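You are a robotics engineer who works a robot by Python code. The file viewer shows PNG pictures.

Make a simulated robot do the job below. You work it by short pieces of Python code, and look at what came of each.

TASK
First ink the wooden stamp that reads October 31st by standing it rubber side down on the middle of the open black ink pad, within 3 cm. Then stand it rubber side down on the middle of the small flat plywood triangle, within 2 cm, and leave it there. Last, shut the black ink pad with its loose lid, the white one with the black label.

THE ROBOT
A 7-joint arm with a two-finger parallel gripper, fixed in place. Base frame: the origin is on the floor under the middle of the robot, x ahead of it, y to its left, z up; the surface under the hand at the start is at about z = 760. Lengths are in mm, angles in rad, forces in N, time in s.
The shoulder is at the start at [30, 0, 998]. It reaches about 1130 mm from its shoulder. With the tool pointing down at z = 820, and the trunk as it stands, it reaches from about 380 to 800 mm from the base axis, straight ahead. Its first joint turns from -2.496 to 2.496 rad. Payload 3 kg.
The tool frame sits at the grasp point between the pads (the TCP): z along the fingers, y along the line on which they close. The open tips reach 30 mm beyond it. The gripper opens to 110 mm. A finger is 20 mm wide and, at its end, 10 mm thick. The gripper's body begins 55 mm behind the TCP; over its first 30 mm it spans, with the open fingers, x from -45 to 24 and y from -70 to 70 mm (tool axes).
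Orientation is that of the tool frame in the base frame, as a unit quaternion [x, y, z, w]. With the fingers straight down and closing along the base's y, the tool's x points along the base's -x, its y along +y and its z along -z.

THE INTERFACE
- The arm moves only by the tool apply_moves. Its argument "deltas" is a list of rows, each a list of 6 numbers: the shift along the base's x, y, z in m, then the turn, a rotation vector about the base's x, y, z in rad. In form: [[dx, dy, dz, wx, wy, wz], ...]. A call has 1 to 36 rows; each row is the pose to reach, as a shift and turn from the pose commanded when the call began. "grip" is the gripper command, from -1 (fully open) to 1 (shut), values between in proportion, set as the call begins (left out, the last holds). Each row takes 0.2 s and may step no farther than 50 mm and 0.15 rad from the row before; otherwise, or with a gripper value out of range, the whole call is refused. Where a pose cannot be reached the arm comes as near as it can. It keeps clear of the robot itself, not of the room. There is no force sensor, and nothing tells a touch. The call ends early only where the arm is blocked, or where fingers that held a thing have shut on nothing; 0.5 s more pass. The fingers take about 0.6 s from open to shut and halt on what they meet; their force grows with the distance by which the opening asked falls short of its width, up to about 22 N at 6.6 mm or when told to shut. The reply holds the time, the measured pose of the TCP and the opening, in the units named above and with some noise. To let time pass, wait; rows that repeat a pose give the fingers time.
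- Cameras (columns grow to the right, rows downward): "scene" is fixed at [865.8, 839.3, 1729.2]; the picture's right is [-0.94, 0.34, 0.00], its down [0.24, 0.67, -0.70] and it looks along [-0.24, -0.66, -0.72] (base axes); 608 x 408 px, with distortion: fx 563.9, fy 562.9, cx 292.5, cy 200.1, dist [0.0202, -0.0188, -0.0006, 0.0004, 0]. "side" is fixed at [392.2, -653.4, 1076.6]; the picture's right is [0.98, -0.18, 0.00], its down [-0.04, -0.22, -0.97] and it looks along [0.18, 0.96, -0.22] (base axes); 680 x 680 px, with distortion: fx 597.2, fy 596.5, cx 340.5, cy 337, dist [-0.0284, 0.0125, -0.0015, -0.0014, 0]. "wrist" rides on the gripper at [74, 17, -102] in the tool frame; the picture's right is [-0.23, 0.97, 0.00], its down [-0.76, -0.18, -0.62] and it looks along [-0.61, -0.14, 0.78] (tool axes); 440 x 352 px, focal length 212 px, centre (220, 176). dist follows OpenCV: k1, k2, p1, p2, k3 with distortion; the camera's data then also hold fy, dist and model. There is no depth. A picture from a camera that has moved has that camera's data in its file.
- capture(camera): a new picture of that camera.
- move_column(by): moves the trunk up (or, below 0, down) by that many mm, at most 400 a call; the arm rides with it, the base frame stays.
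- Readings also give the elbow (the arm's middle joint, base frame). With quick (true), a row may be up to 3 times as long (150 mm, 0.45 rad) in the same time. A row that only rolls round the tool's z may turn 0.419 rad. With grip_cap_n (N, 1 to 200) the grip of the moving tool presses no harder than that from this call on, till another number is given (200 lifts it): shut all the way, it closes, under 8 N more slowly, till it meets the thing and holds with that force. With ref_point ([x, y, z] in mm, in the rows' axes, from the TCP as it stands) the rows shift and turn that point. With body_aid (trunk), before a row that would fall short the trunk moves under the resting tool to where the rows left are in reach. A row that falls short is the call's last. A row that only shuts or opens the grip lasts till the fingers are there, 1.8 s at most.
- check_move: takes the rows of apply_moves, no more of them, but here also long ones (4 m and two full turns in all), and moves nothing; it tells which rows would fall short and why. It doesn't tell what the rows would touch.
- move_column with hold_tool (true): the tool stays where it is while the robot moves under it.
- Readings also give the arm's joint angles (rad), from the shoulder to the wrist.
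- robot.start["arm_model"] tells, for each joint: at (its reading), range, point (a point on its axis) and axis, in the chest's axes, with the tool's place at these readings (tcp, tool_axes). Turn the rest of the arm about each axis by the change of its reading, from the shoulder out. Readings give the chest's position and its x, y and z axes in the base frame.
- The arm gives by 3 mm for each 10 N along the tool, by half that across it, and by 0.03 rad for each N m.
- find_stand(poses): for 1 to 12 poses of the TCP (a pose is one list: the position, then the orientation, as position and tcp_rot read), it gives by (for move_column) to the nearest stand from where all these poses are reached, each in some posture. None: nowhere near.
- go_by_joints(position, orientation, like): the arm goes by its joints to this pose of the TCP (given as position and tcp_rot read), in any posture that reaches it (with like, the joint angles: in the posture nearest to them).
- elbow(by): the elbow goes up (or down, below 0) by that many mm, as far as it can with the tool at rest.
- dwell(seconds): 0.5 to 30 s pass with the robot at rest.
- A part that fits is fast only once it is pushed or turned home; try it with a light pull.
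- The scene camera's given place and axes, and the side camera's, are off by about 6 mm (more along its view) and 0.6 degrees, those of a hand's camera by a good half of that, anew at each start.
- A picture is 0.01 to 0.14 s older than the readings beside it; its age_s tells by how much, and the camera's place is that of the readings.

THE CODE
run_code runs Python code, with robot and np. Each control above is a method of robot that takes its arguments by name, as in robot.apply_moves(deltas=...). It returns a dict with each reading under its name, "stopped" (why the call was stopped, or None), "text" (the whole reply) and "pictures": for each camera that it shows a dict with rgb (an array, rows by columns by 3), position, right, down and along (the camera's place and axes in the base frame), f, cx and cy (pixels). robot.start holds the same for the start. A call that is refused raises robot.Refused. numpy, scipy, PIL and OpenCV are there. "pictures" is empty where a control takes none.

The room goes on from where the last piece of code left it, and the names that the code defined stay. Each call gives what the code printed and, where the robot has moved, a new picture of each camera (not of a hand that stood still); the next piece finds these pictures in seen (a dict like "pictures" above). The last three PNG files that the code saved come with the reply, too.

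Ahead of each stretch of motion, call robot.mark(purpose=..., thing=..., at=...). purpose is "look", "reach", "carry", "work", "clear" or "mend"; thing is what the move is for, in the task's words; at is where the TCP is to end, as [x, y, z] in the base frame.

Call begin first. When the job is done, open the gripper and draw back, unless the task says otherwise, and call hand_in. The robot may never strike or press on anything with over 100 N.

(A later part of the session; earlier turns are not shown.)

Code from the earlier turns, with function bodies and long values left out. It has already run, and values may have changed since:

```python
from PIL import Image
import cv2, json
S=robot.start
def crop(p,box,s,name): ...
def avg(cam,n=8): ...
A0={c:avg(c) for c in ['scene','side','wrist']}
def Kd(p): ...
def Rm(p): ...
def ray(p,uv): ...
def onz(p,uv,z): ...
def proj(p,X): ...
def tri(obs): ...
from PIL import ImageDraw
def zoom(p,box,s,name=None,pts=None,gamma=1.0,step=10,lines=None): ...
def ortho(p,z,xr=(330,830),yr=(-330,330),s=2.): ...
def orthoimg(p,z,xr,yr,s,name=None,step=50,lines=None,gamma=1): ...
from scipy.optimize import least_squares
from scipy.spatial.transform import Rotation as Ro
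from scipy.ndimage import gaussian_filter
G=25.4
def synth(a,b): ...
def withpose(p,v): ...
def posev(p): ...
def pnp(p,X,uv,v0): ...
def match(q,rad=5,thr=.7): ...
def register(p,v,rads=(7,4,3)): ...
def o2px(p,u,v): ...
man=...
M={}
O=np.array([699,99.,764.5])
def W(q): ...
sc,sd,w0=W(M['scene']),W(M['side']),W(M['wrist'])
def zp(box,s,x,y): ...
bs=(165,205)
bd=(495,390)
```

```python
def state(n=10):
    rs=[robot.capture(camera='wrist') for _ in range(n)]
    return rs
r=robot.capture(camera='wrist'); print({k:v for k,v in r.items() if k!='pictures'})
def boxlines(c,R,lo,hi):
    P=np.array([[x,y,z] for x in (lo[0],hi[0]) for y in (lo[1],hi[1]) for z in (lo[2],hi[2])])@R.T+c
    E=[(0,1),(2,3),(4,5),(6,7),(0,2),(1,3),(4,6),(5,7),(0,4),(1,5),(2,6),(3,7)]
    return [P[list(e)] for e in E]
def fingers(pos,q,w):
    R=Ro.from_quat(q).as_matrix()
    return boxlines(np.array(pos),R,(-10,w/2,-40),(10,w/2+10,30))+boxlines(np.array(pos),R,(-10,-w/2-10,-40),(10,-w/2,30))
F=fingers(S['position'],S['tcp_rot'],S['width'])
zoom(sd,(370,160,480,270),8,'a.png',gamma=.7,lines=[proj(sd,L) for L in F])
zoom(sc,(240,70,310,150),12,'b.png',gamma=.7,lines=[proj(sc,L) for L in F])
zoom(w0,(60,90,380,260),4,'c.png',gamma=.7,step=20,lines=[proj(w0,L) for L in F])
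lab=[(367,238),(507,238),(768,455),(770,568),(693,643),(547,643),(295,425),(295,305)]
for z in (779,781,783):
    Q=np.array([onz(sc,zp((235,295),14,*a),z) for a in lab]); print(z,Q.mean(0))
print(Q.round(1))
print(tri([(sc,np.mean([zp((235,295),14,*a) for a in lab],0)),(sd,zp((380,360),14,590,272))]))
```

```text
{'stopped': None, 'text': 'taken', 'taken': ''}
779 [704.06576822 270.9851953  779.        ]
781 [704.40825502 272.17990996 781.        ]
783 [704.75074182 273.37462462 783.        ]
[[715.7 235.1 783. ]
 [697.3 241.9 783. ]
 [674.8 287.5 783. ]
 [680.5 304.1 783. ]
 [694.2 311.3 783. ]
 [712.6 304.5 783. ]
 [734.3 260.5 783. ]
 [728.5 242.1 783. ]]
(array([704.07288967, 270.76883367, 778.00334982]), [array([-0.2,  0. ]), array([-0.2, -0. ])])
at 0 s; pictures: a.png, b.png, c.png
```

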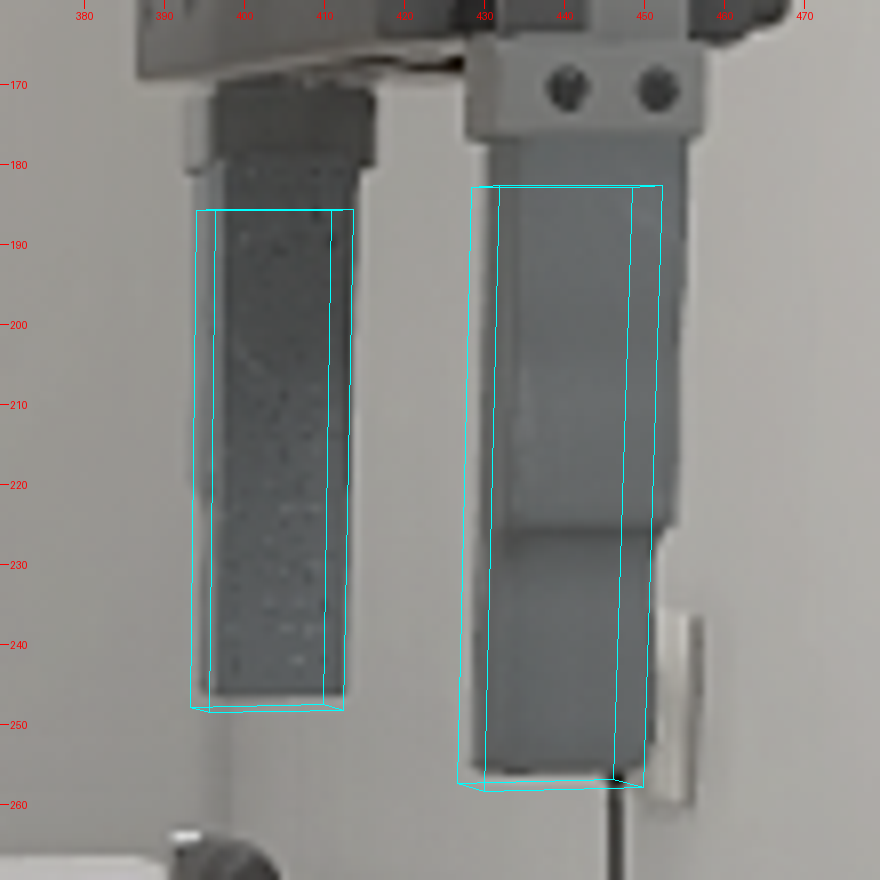

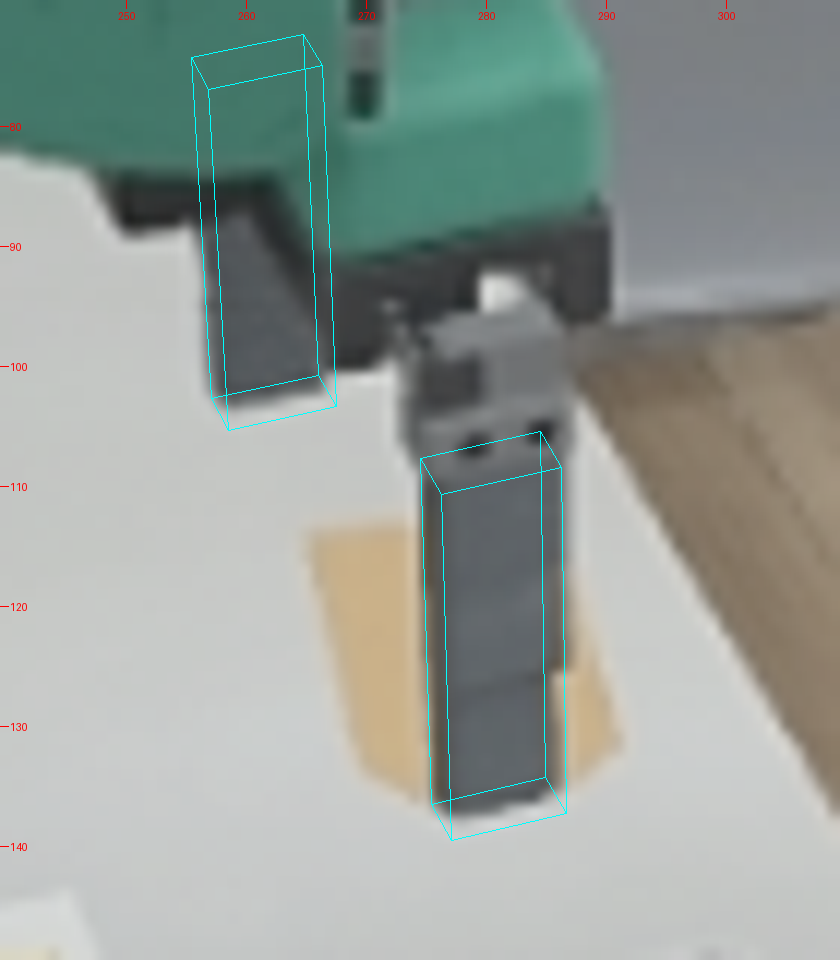

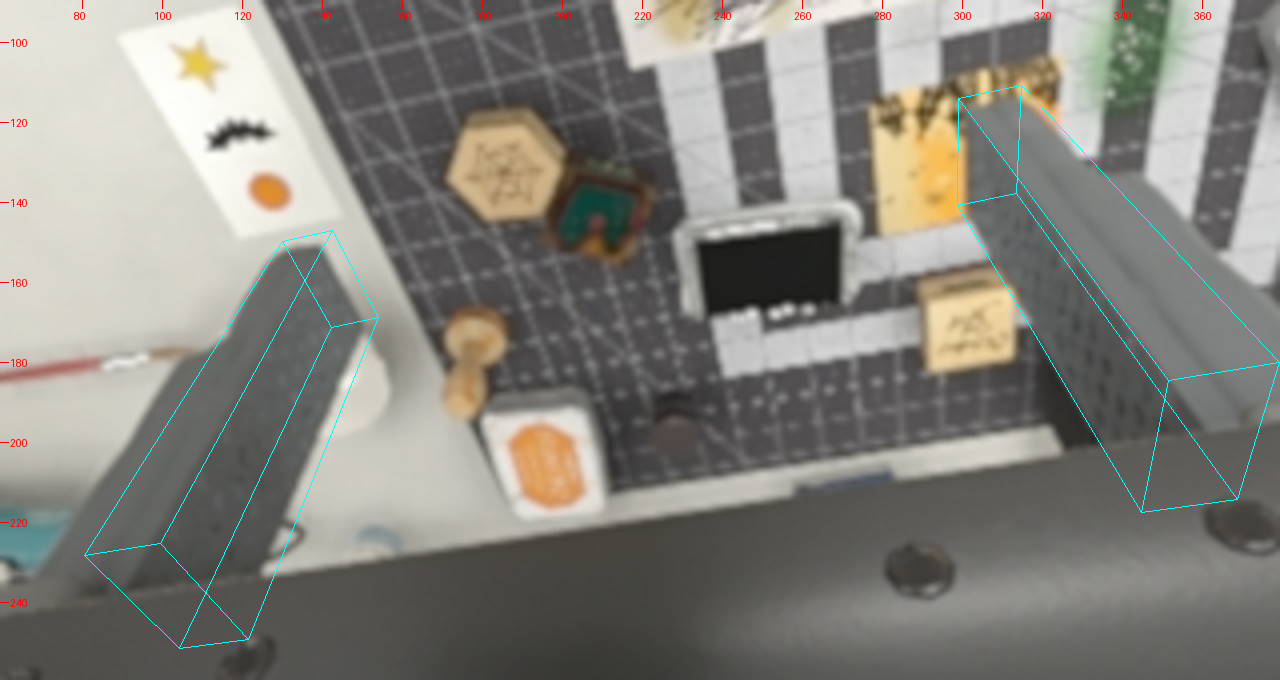

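```python
O=np.array([698.2,99.5,763.2])
sc,sd,w0=W(M['scene']),W(M['side']),W(M['wrist'])
for n,a,b in [('green',(163.5,263.5),(557.5,321)),('purple',(150.5,279),(566,317)),('orange',(168.3,286.5),(541,316)),('black',(154.5,302.5),(548.5,311))]:
    print(n,tri([(sc,a),(sd,b)]))
zoom(sd,(500,300,600,415),8,'a.png',gamma=.6)
zoom(sd,(310,0,530,180),5,'b.png',gamma=.7,step=20)
orthoimg(sc,766,(460,540),(-55,25),10,'c.png',step=10)
for uv in [(517,387),(547,408),(580,404)]: print('holder foot',onz(sd,uv,763.2))
for n,a,b in [('green lug tip',(221,59),(513,92)),('cam',(312,52),(340,108))]:
    X,e=tri([(sc,a),(sd,b)]);print(n,X-S['position'],e)
q=[0,1,0,0]
print(robot.find_stand(poses=[[828,83,798]+q,[828,83,880]+q,[773,-17,815]+q,[490,-15,802]+q,[490,-15,880]+q,[704,271,795]+q]))
print(robot.check_move(deltas=[[.237,.128,-.17,0,0,0],[.237,.128,-.252,0,0,0]]))
```

```text
green (array([871.13568184, 144.23879543, 894.55836933]), [array([-0.3, -0.1]), array([-0.5,  0.1])])
purple (array([900.58943155, 170.72527164, 894.13201349]), [array([-0.6, -0.2]), array([-0.7,  0.2])])
orange (array([873.28671575, 197.1328936 , 891.98223941]), [array([-0.4, -0.1]), array([-0.5,  0.1])])
black (array([902.31205287, 224.6068526 , 893.99515061]), [array([-0.1, -0. ]), array([-0.1,  0. ])])
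holder foot [860.56032774 234.82659732 763.2       ]
holder foot [856.84340783 129.28357454 763.2       ]
holder foot [916.0502986  134.98479145 763.2       ]
green lug tip [ 91.90092142  -3.29655187 128.96212373] [array([-1.7, -0.9]), array([-3.1,  1.8])]
cam [-82.51892036  11.60913515 113.2286994 ] [array([ 0.1, -0.1]), array([0.2, 0.1])]
{'stopped': None, 'text': 'by: None', 'by': None, 'pictures': {}}
{'stopped': None, 'text': "would fall short: row 1, 2 (row 1: the arm can't take that pose from this posture; short by 38.0 mm and 0.0 rad; no clear posture reaches the last pose from here; it does with the tool turned by [0.192, -0.192, 0.0] rad about the base axes; with body_aid the robot looks for a place from which the rows are in reach)", 'would fall short': "row 1, 2 (row 1: the arm can't take that pose from this posture; short by 38.0 mm and 0.0 rad; no clear posture reaches the last pose from here; it does with the tool turned by [0.192, -0.192, 0.0] rad about the base axes; with body_aid the robot looks for a place from which the rows are in reach)", 'pictures': {}}
at 0 s; pictures: scene, wrist, side, a.png, b.png, c.png
```

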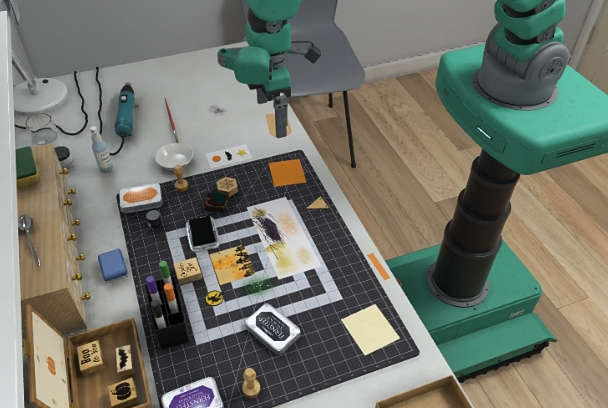

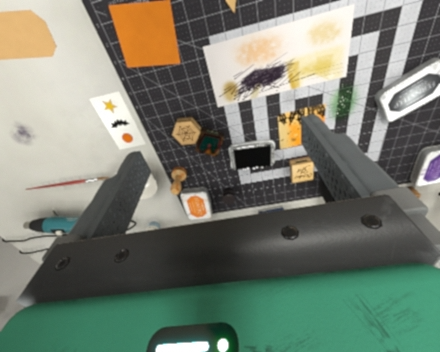

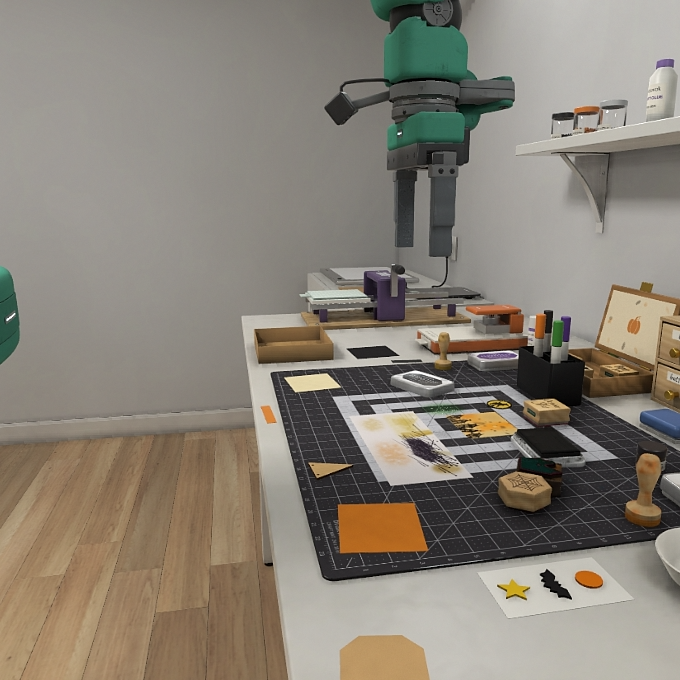

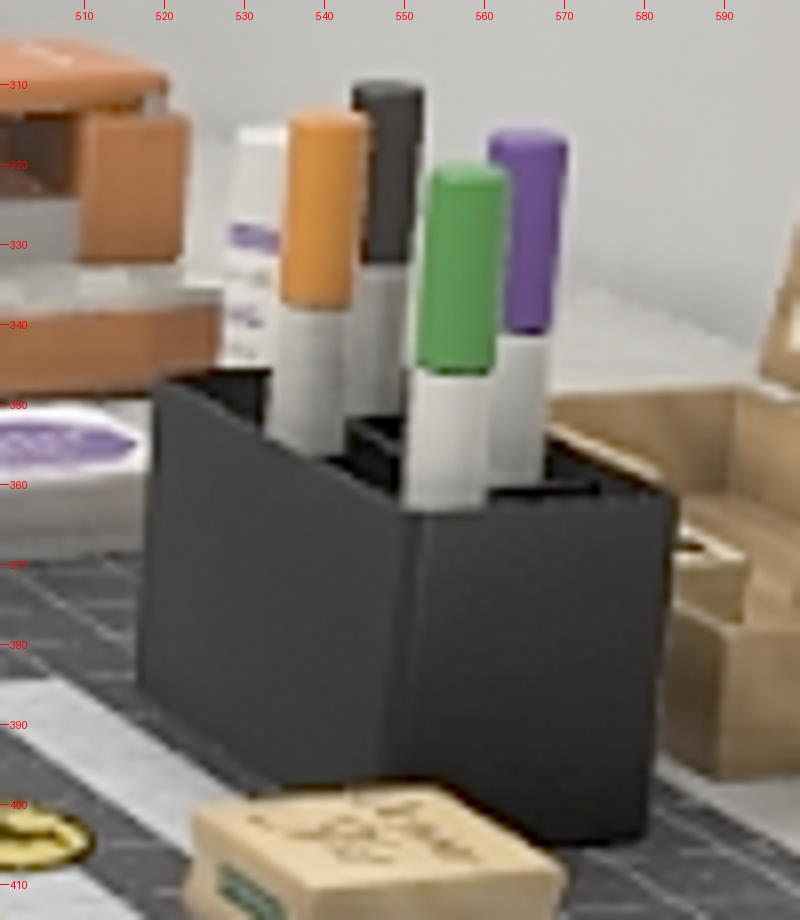

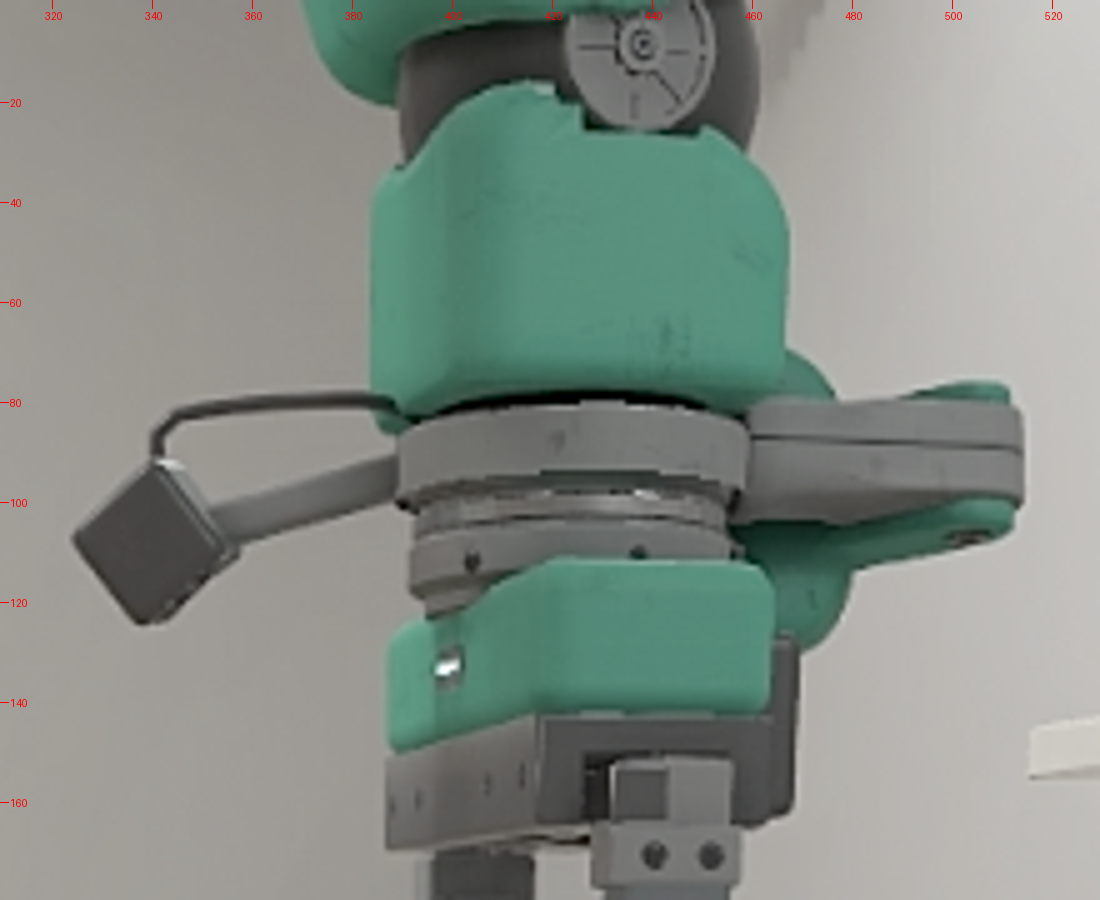

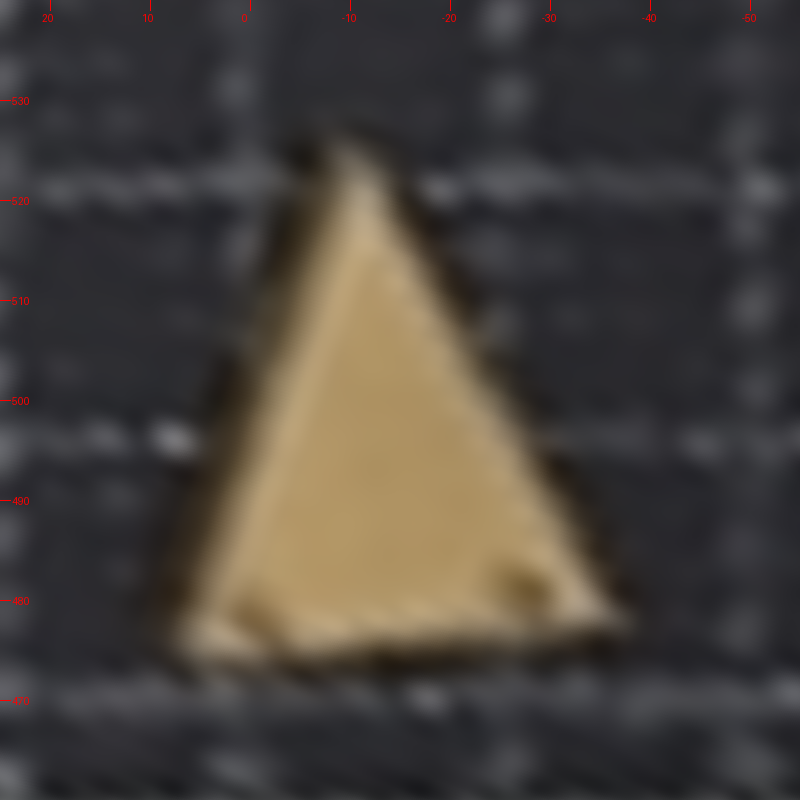

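```python
R0=Ro.from_quat([0,1,0,0])
cmd={'p':np.array(S['position'],float),'R':R0}
def row(p,R): return list((np.array(p)-cmd['p'])/1000)+list((R*cmd['R'].inv()).as_rotvec())
def tilt(t,yaw=0): return Ro.from_rotvec([0,0,yaw])*Ro.from_rotvec([0,-t,0])*R0
for t in (.2,.25,.3,.35):
    R=tilt(t)
    ps=[[760,60,960],[805,83,860],[822,83,800],[818,83,850],[767,-17,850],[767,-17,817],[767,-17,860],[490,-14,850],[490,-14,803],[480,-14,880]]
    print(t,R.apply([0,0,1]).round(2),robot.check_move(deltas=[row(p,R) for p in ps])['text'])
Ra=tilt(0,np.radians(-63.7));Rb=tilt(0,np.radians(-94.7))
print(robot.check_move(deltas=[row([480,-14,880],tilt(.3)),row([703,271,870],Ra),row([703,271,796],Ra),row([703,271,860],Ra),row([773,-17,860],Rb),row([773,-17,798],Rb),row([773,-17,900],Rb)])['text'])
orthoimg(sc,787.8,(790,870),(45,125),10,'a.png',step=10)
orthoimg(sd,787.8,(790,870),(45,125),10,'b.png',step=10)
orthoimg(sd,766,(460,540),(-55,25),10,'c.png',step=10)
```

```text
0.2 [ 0.2   0.   -0.98] every row is in reach
0.25 [ 0.25  0.   -0.97] every row is in reach
0.3 [ 0.3   0.   -0.96] every row is in reach
0.35 [ 0.34  0.   -0.94] every row is in reach
every row is in reach
at 0 s; pictures: scene, wrist, side, a.png, b.png, c.png
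```

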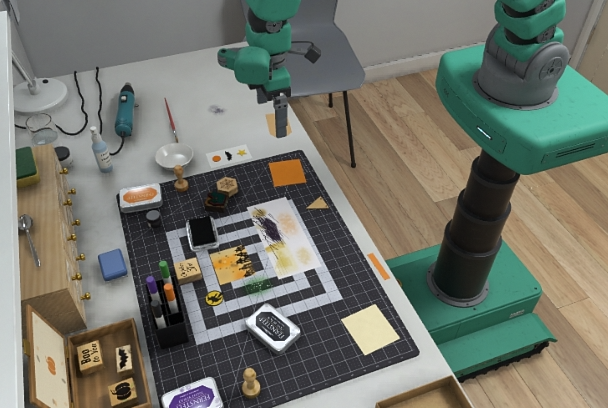

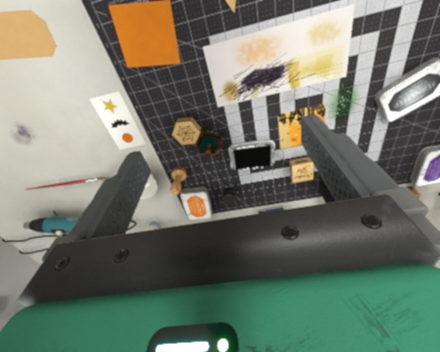

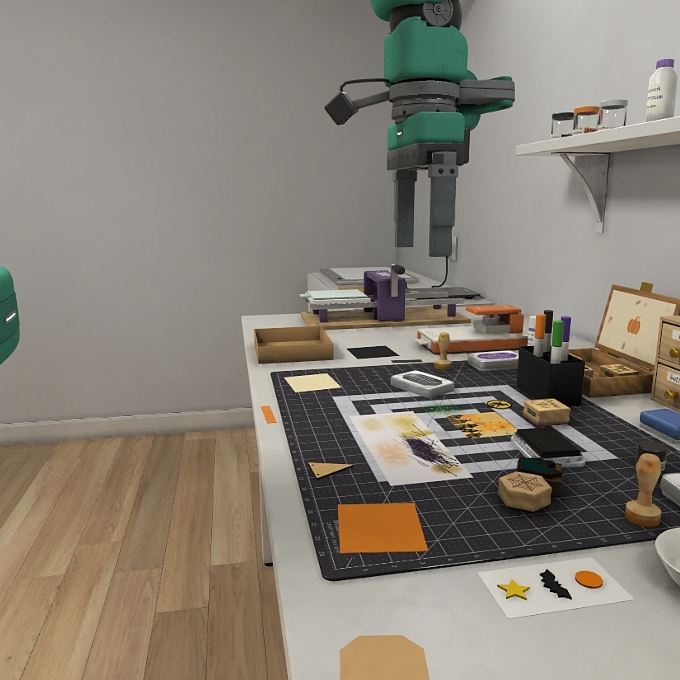

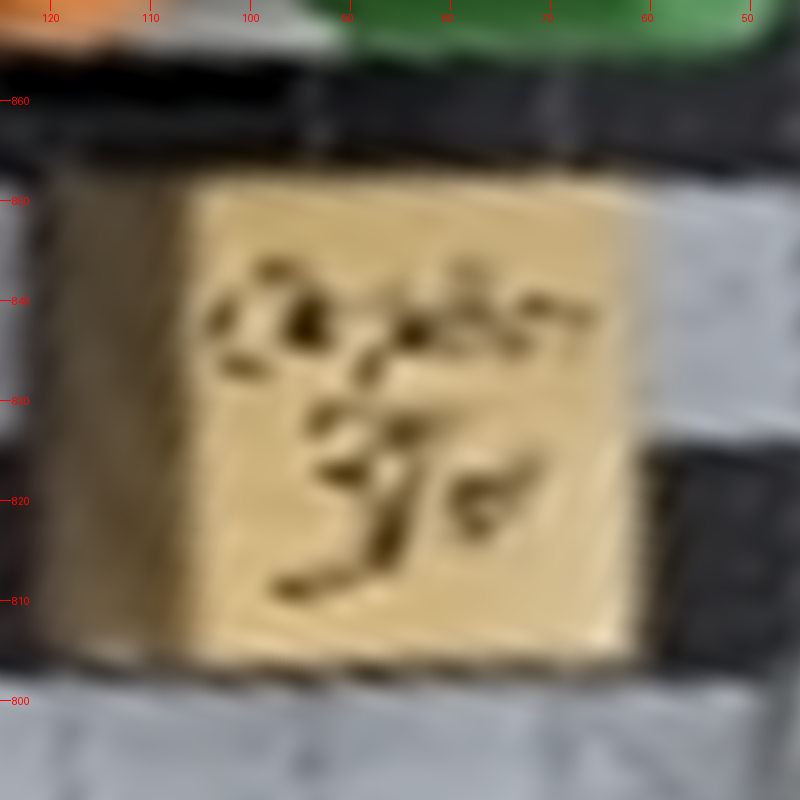

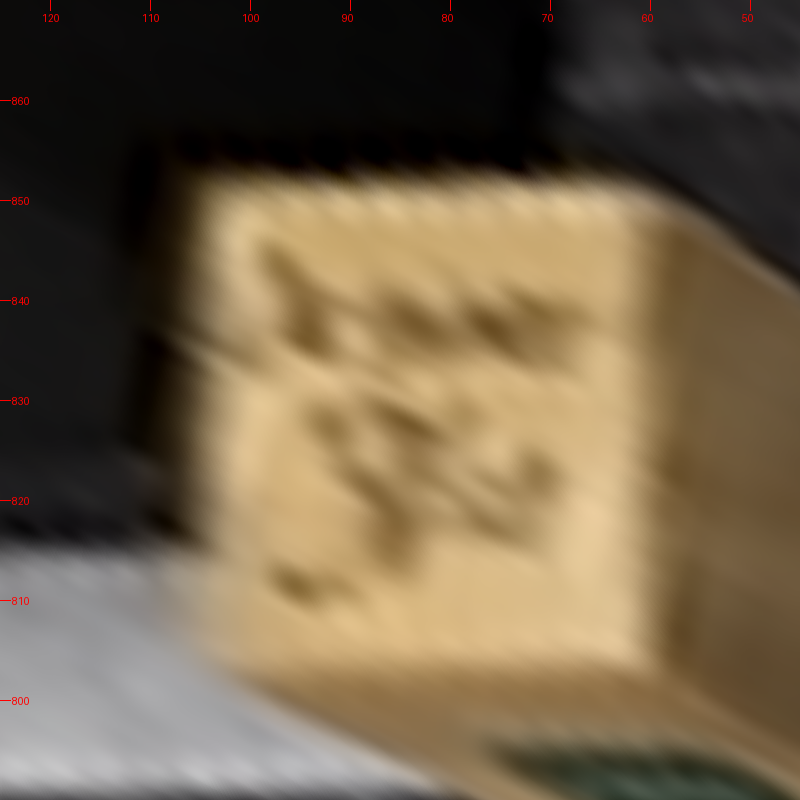

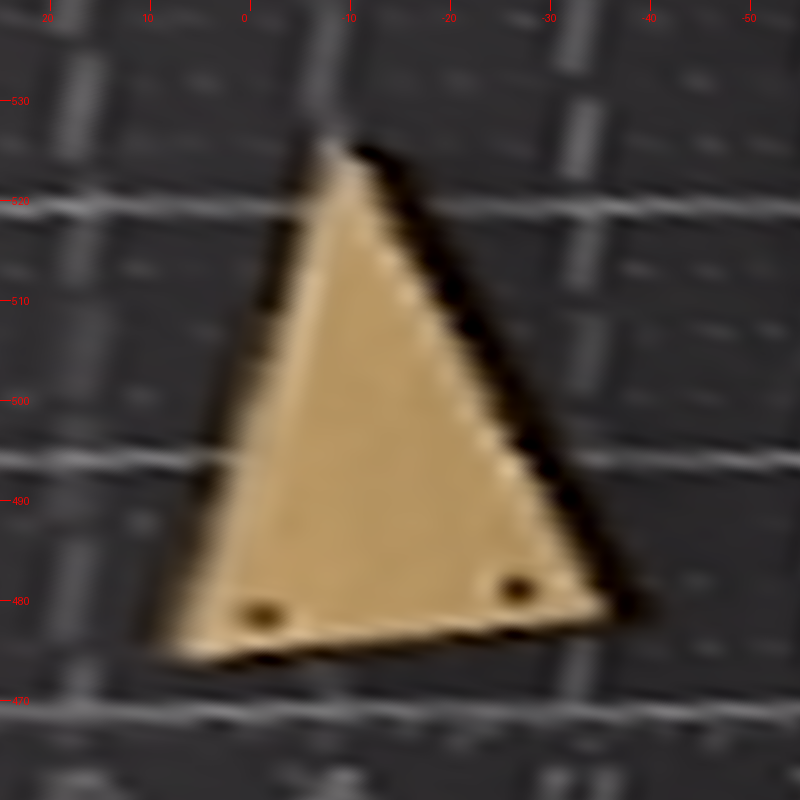

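```python
from scipy.special import comb
def gw(w): return float(1-2*w/110)
def bez(ctrl,R1=None,n=None,vmax=40,wmax=.12,rot_span=(0,1),p0=None,Rs=None):
    p0=cmd['p'] if p0 is None else p0; Rs=cmd['R'] if Rs is None else Rs
    C=np.array([p0]+[np.array(c,float) for c in ctrl]); k=len(C)-1
    t=np.linspace(0,1,400); B=sum(comb(k,i)*(t**i*(1-t)**(k-i))[:,None]*C[i] for i in range(k+1))
    s=np.r_[0,np.cumsum(np.linalg.norm(np.diff(B,axis=0),axis=1))]
    R1=Rs if R1 is None else R1; rv=(R1*Rs.inv()).as_rotvec()
    if n is None: n=int(max(3,np.ceil(1.5*s[-1]/vmax),np.ceil(1.5*np.linalg.norm(rv)/wmax/(rot_span[1]-rot_span[0]))))
    sm=lambda u:3*u*u-2*u**3
    out=[]
    for i in range(1,n+1):
        u=i/n; p=np.array([np.interp(sm(u)*s[-1],s,B[:,j]) for j in range(3)])
        w=sm(np.clip((u-rot_span[0])/(rot_span[1]-rot_span[0]),0,1))
        out.append((p,Ro.from_rotvec(rv*w)*Rs))
    return out
log=[]
def go(path,**kw):
    global last
    rows=[[float(x) for x in row(p,R)] for p,R in path]
    c=robot.check_move(deltas=rows)['text']
    if 'every row' not in c: print('NOT MOVED',c); return None
    last=robot.apply_moves(deltas=rows,**kw)
    cmd['p'],cmd['R']=np.array(path[-1][0],float),path[-1][1]
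    e=(Ro.from_quat(last['tcp_rot'])*cmd['R'].inv()).as_rotvec()
    print('rows',len(rows),'stopped',last['stopped'],'t',last['time_s'],'cmd',cmd['p'].round(1),'pos',last['position'],'rot err',e.round(3),'w',last['width'])
    log.append((dict(cmd),{k:v for k,v in last.items() if k!='pictures'}))
    return last
Rs_=tilt(.3); ax=Rs_.apply([0,0,1])
Gs=np.array([821.6,83.3,800.7])
robot.mark(purpose='reach',thing='wooden stamp that reads October 31st',at=list(Gs))
pre=Gs-50*ax
go(bez([[700,30,1010],pre-70*ax,pre],Rs_,rot_span=(0,.7)),grip=gw(72))
def wreg(n=6):
    p=avg('wrist',n); v=posev(p); v[3:]-=O
    q=register(p,v); 
    print('cam: registered - given',(q['position']+O-p['position']).round(1),'rot deg',np.degrees(Ro.from_matrix(Rm(p).T@Rm(q)).as_rotvec()).round(2))
    return W(q)
w1=wreg()
zoom(w1,(0,0,440,260),3,'a.png',step=20)
F=fingers(last['position'],last['tcp_rot'],last['width'])
def fresh(base,c):
    p=dict(base); p['rgb']=avg(c,5)['rgb']; return p
sd1=fresh(sd,'side');sc1=fresh(sc,'scene')
zoom(sd1,(470,290,610,440),7,'b.png',gamma=.7,lines=[proj(sd,L) for L in F])
zoom(sc1,(150,190,240,295),10,'c.png',gamma=.7,lines=[proj(sc,L) for L in F])
```

```text
rows 13 stopped None t 3.8 cmd [806.8  83.3 848.5] pos [807.7, 82.1, 849.9] rot err [0.002 0.003 0.   ] w 72.2
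n 39 in 38 rms 0.42
cam: registered - given [-0.2  0.6 -0.4] rot deg [-0.07 -0.03 -0.47]
at 4 s; pictures: scene, wrist, side, a.png, b.png, c.png
```

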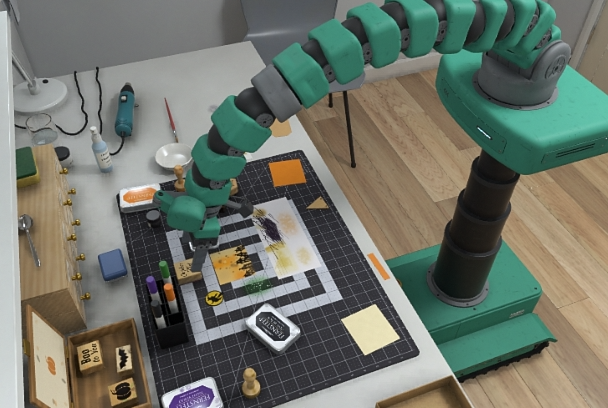

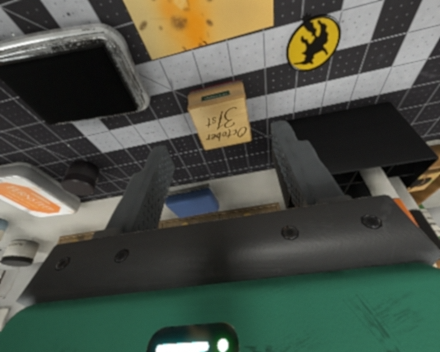

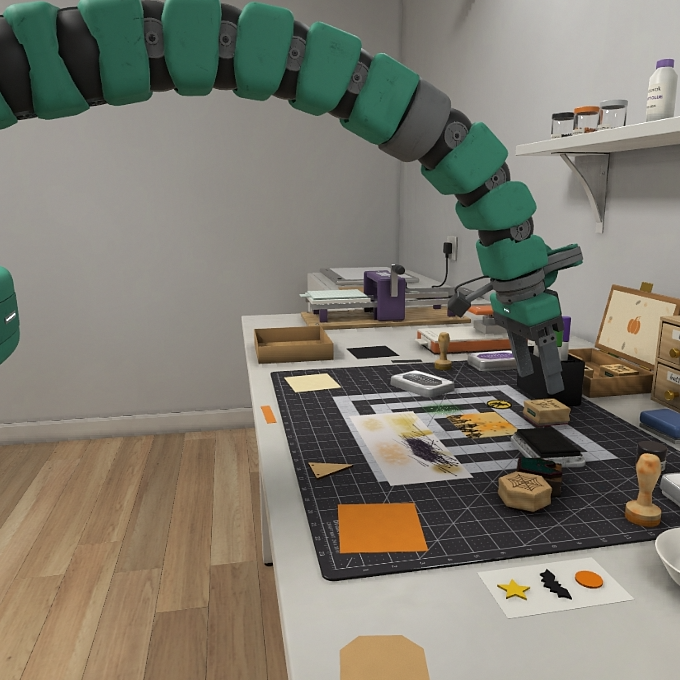

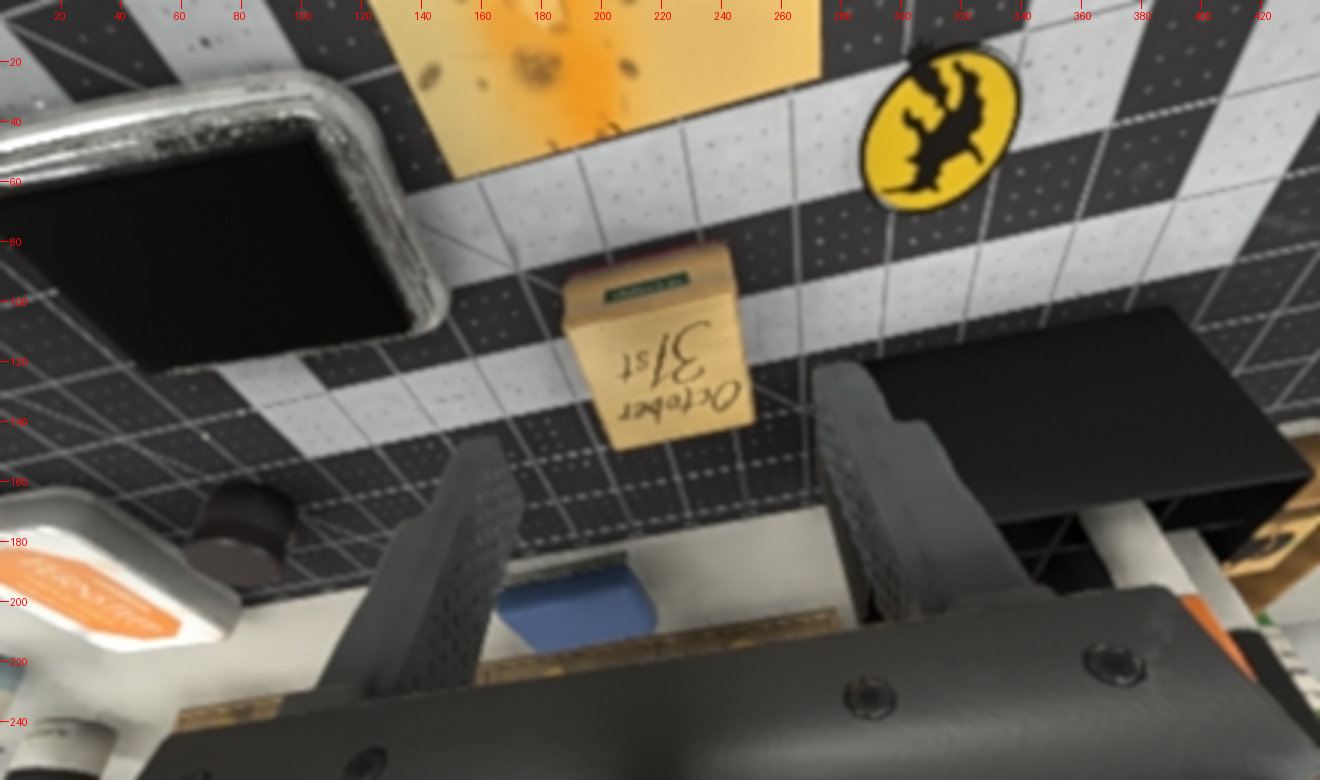

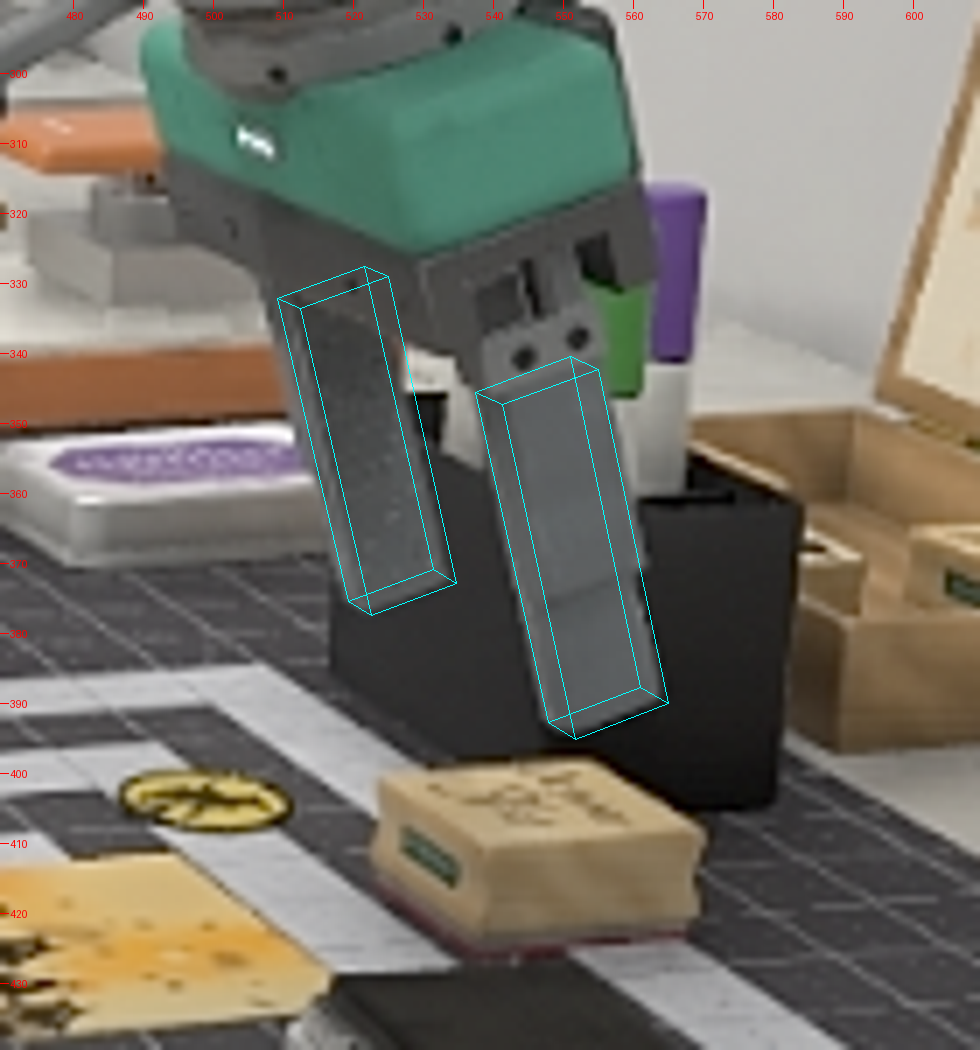

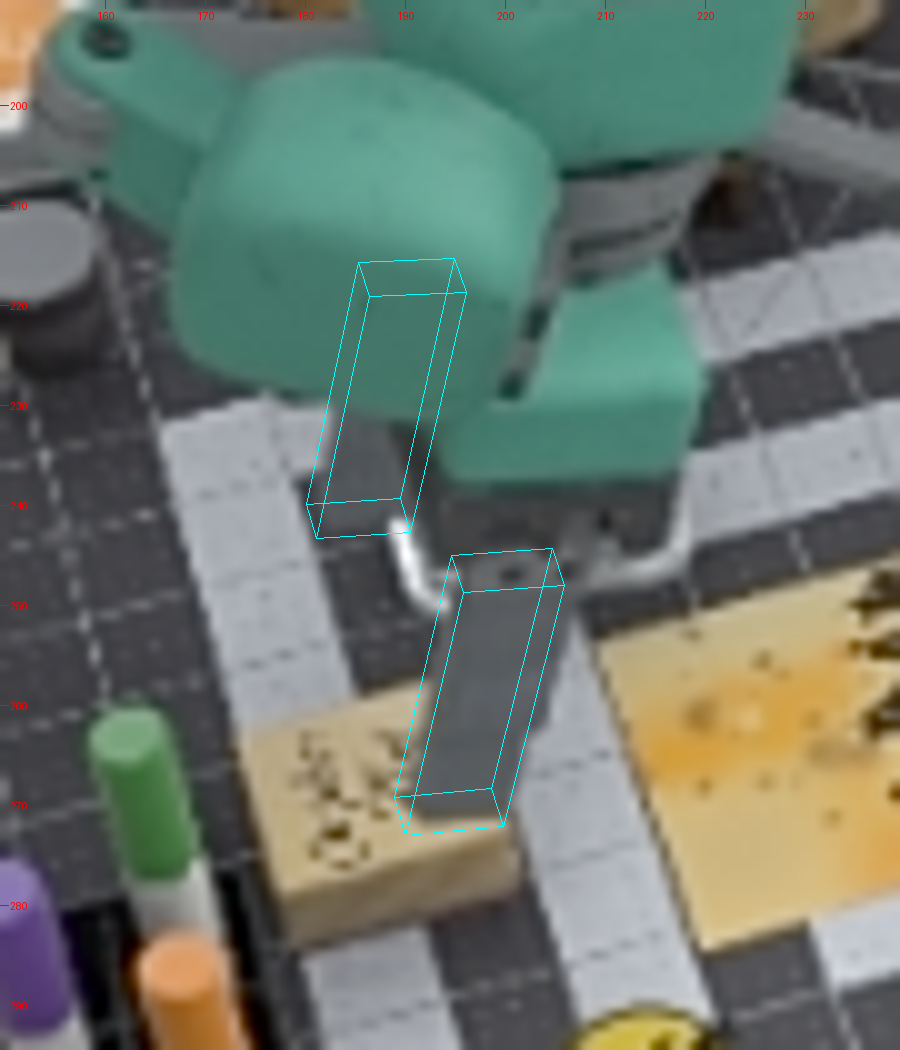

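```python
Q=np.array([onz(w1,zp((0,0),3,*a),787.8) for a in [(564,328),(738,289),(754,423),(617,451)]]);print(Q.round(1),Q.mean(0))
assert np.linalg.norm(Q.mean(0)[:2]-[828,83.3])<3
Gs=np.array([821.0,83.8,800.7])
robot.mark(purpose='reach',thing='wooden stamp that reads October 31st',at=list(Gs))
go(bez([Gs],n=5))
if last['stopped'] is None:
    go([(cmd['p'],cmd['R'])],grip=1)
w2=wreg()
zoom(w2,(0,0,440,260),3,'a.png',step=20)
sd1=fresh(sd,'side');sc1=fresh(sc,'scene')
zoom(sd1,(480,300,620,450),7,'b.png',gamma=.7)
zoom(sc1,(140,210,230,315),10,'c.png',gamma=.7)
```

```text
[[803.6  61.3 787.8]
 [803.7 106.2 787.8]
 [852.  105.6 787.8]
 [852.4  61.8 787.8]] [827.92034099  83.71894943 787.8       ]
rows 5 stopped None t 5.2 cmd [821.   83.8 800.7] pos [819.9, 82.3, 803.6] rot err [-0.002  0.003 -0.   ] w 72.2
rows 1 stopped None t 6.5 cmd [821.   83.8 800.7] pos [821.0, 84.5, 803.6] rot err [-0.     0.005  0.002] w 43.8
n 30 in 29 rms 0.45
cam: registered - given [-1.4 -0.1 -1.9] rot deg [-0.06 -0.06 -0.34]
at 7 s; pictures: scene, wrist, side, a.png, b.png, c.png
```

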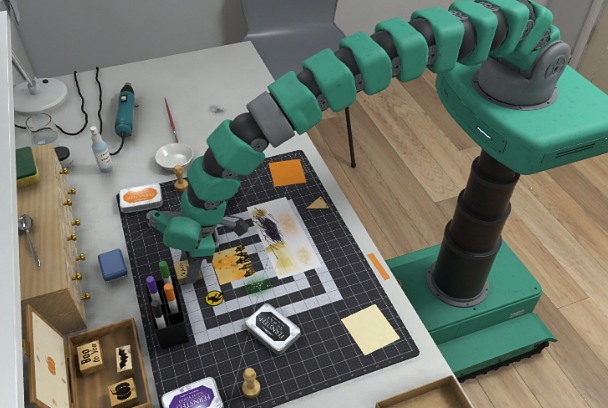

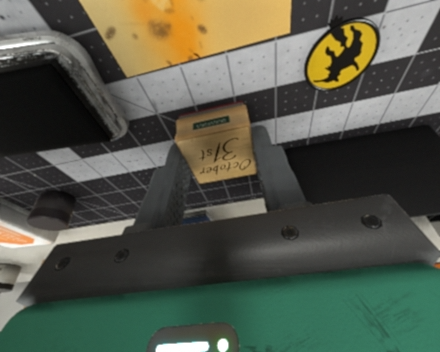

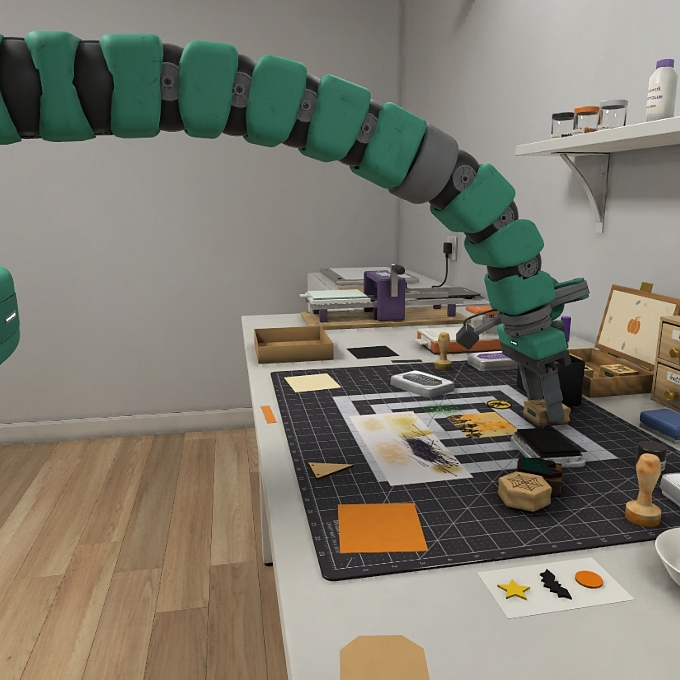

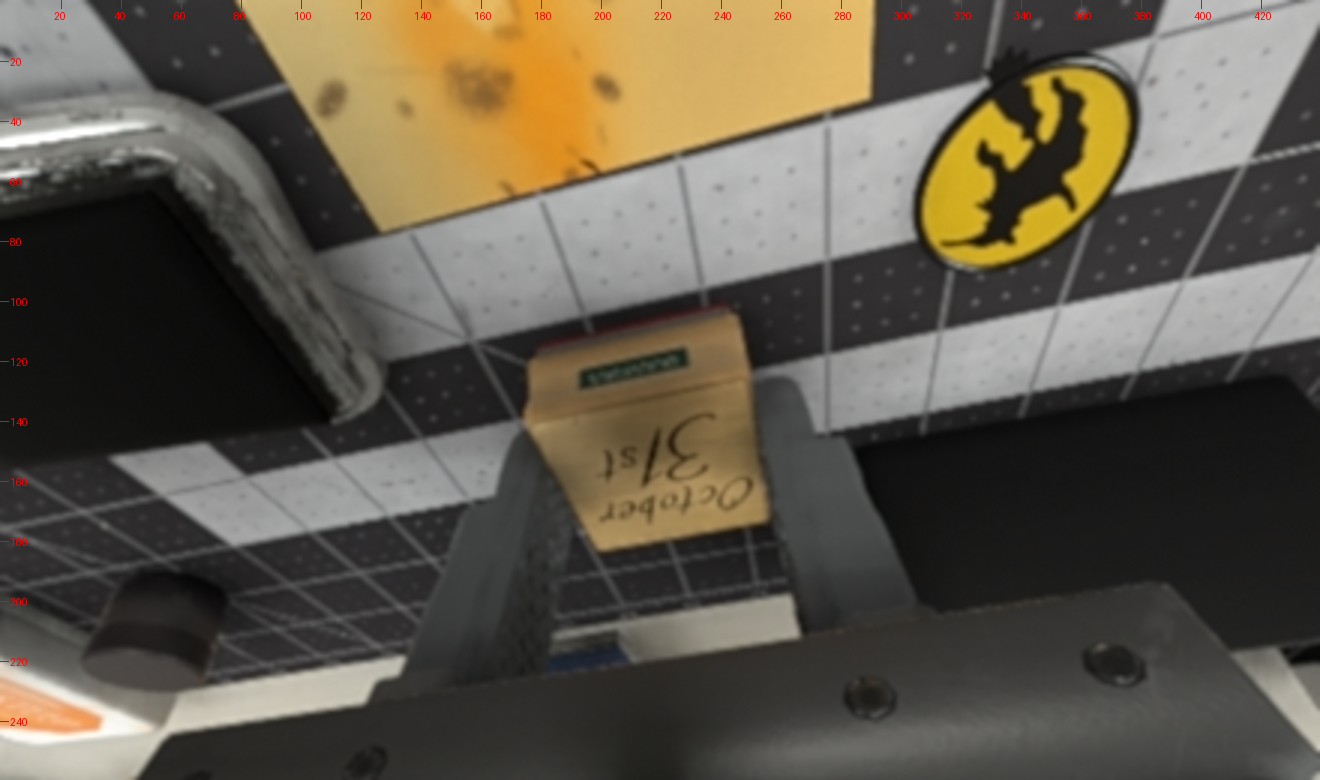

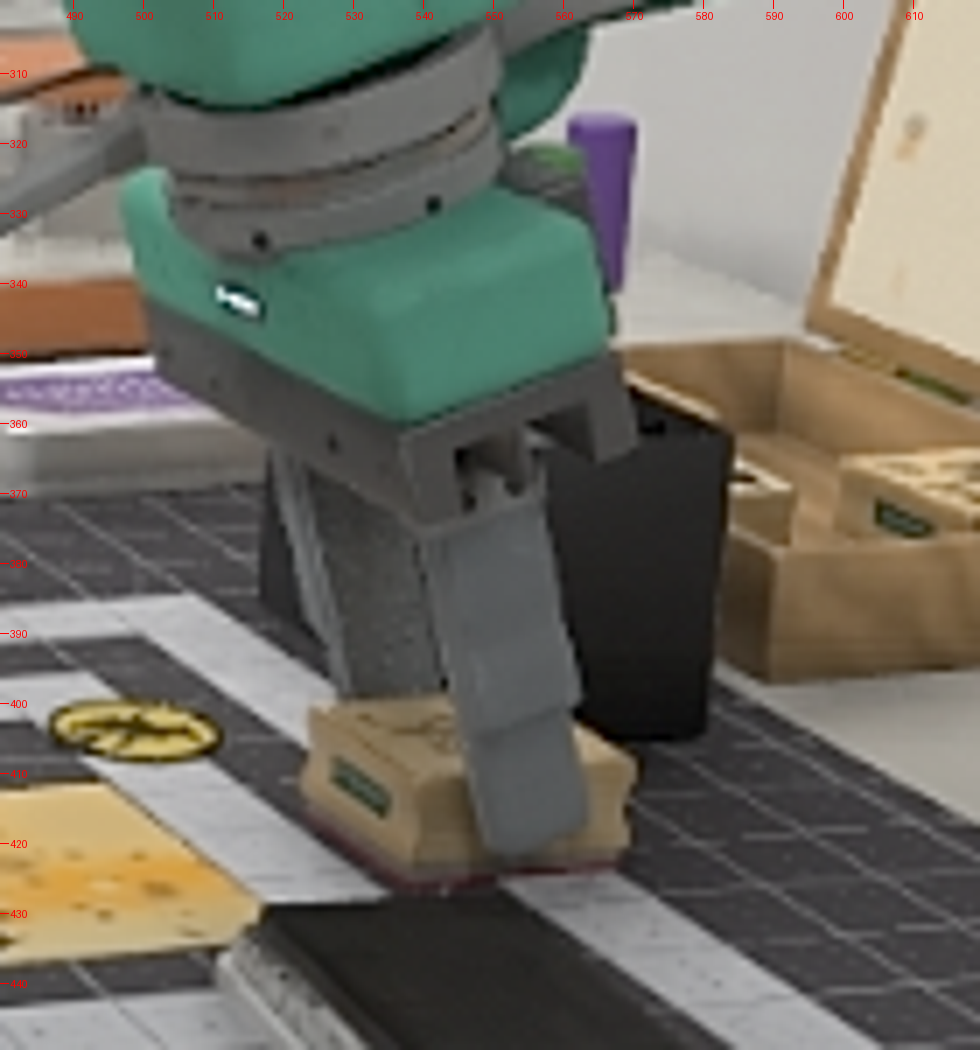

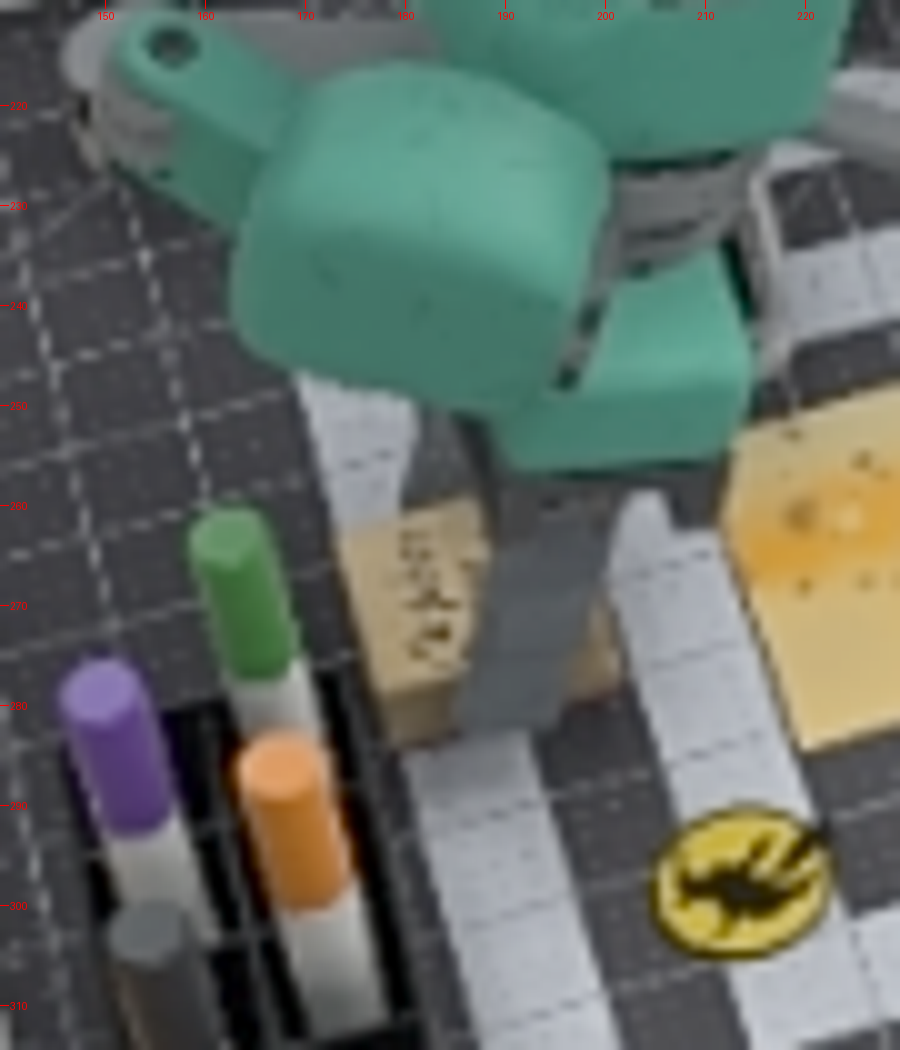

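```python
c1=tri([(sc,zp(bs,12,288,178)),(sd,zp(bd,12,1020,733)),(w1,zp((0,0),3,150,372))])
c2=tri([(sc,zp(bs,12,533,137)),(sd,zp(bd,12,555,763))])
c3=tri([(sd,zp(bd,12,272,472)),(w1,zp((0,0),3,303,146)),(w2,zp((0,0),3,150,195))])
c4=tri([(sd,zp(bd,12,685,445)),(w1,zp((0,0),3,405,331)),(w2,zp((0,0),3,328,422))])
for c in (c1,c2,c3,c4): print(c)
pc=np.mean([c[0] for c in (c1,c2,c3,c4)],0);print(pc)
assert np.linalg.norm(pc-[772.9,-17.5,780])<3
off=Gs-np.array([827.9,83.7,763.2])
Pp=pc+off-[0,0,1.0]
robot.mark(purpose='carry',thing='October 31st stamp onto the open black ink pad',at=[float(x) for x in Pp])
go(bez([Gs+[-6,0,75],Pp+[0,0,65],Pp],n=12))
w3=wreg()
zoom(w3,(0,0,440,260),3,'a.png',step=20,gamma=.7)
sd1=fresh(sd,'side');sc1=fresh(sc,'scene')
zoom(sd1,(495,380,605,480),10,'b.png',gamma=.6)
zoom(sc1,(160,180,250,270),10,'c.png',gamma=.7)
```

```text
(array([793.74555958, -56.42371619, 779.58413087]), [array([-0.1,  0.4]), array([-0.2, -0. ]), array([-1.4,  0.4])])
(array([746.39360054, -52.00348004, 778.93246864]), [array([0.2, 0.1]), array([ 0.5, -0.1])])
(array([752.70717678,  22.71497595, 779.73020223]), [array([-0.2,  0.1]), array([ 0.5, -0. ]), array([-0.5,  0.7])])
(array([799.49613088,  18.64011186, 780.25822799]), [array([-0.4,  0.3]), array([0.7, 0.5]), array([-0.7,  0.5])])
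[773.08561695 -16.7680271  779.62625743]
rows 12 stopped None t 9.2 cmd [766.2 -16.7 816.1] pos [767.5, -19.6, 820.4] rot err [0.004 0.003 0.003] w 43.8
n 45 in 44 rms 0.37
cam: registered - given [-1.5  0.5 -1.3] rot deg [-0.04  0.03 -0.31]
at 9 s; pictures: scene, wrist, side, a.png, b.png, c.png
```

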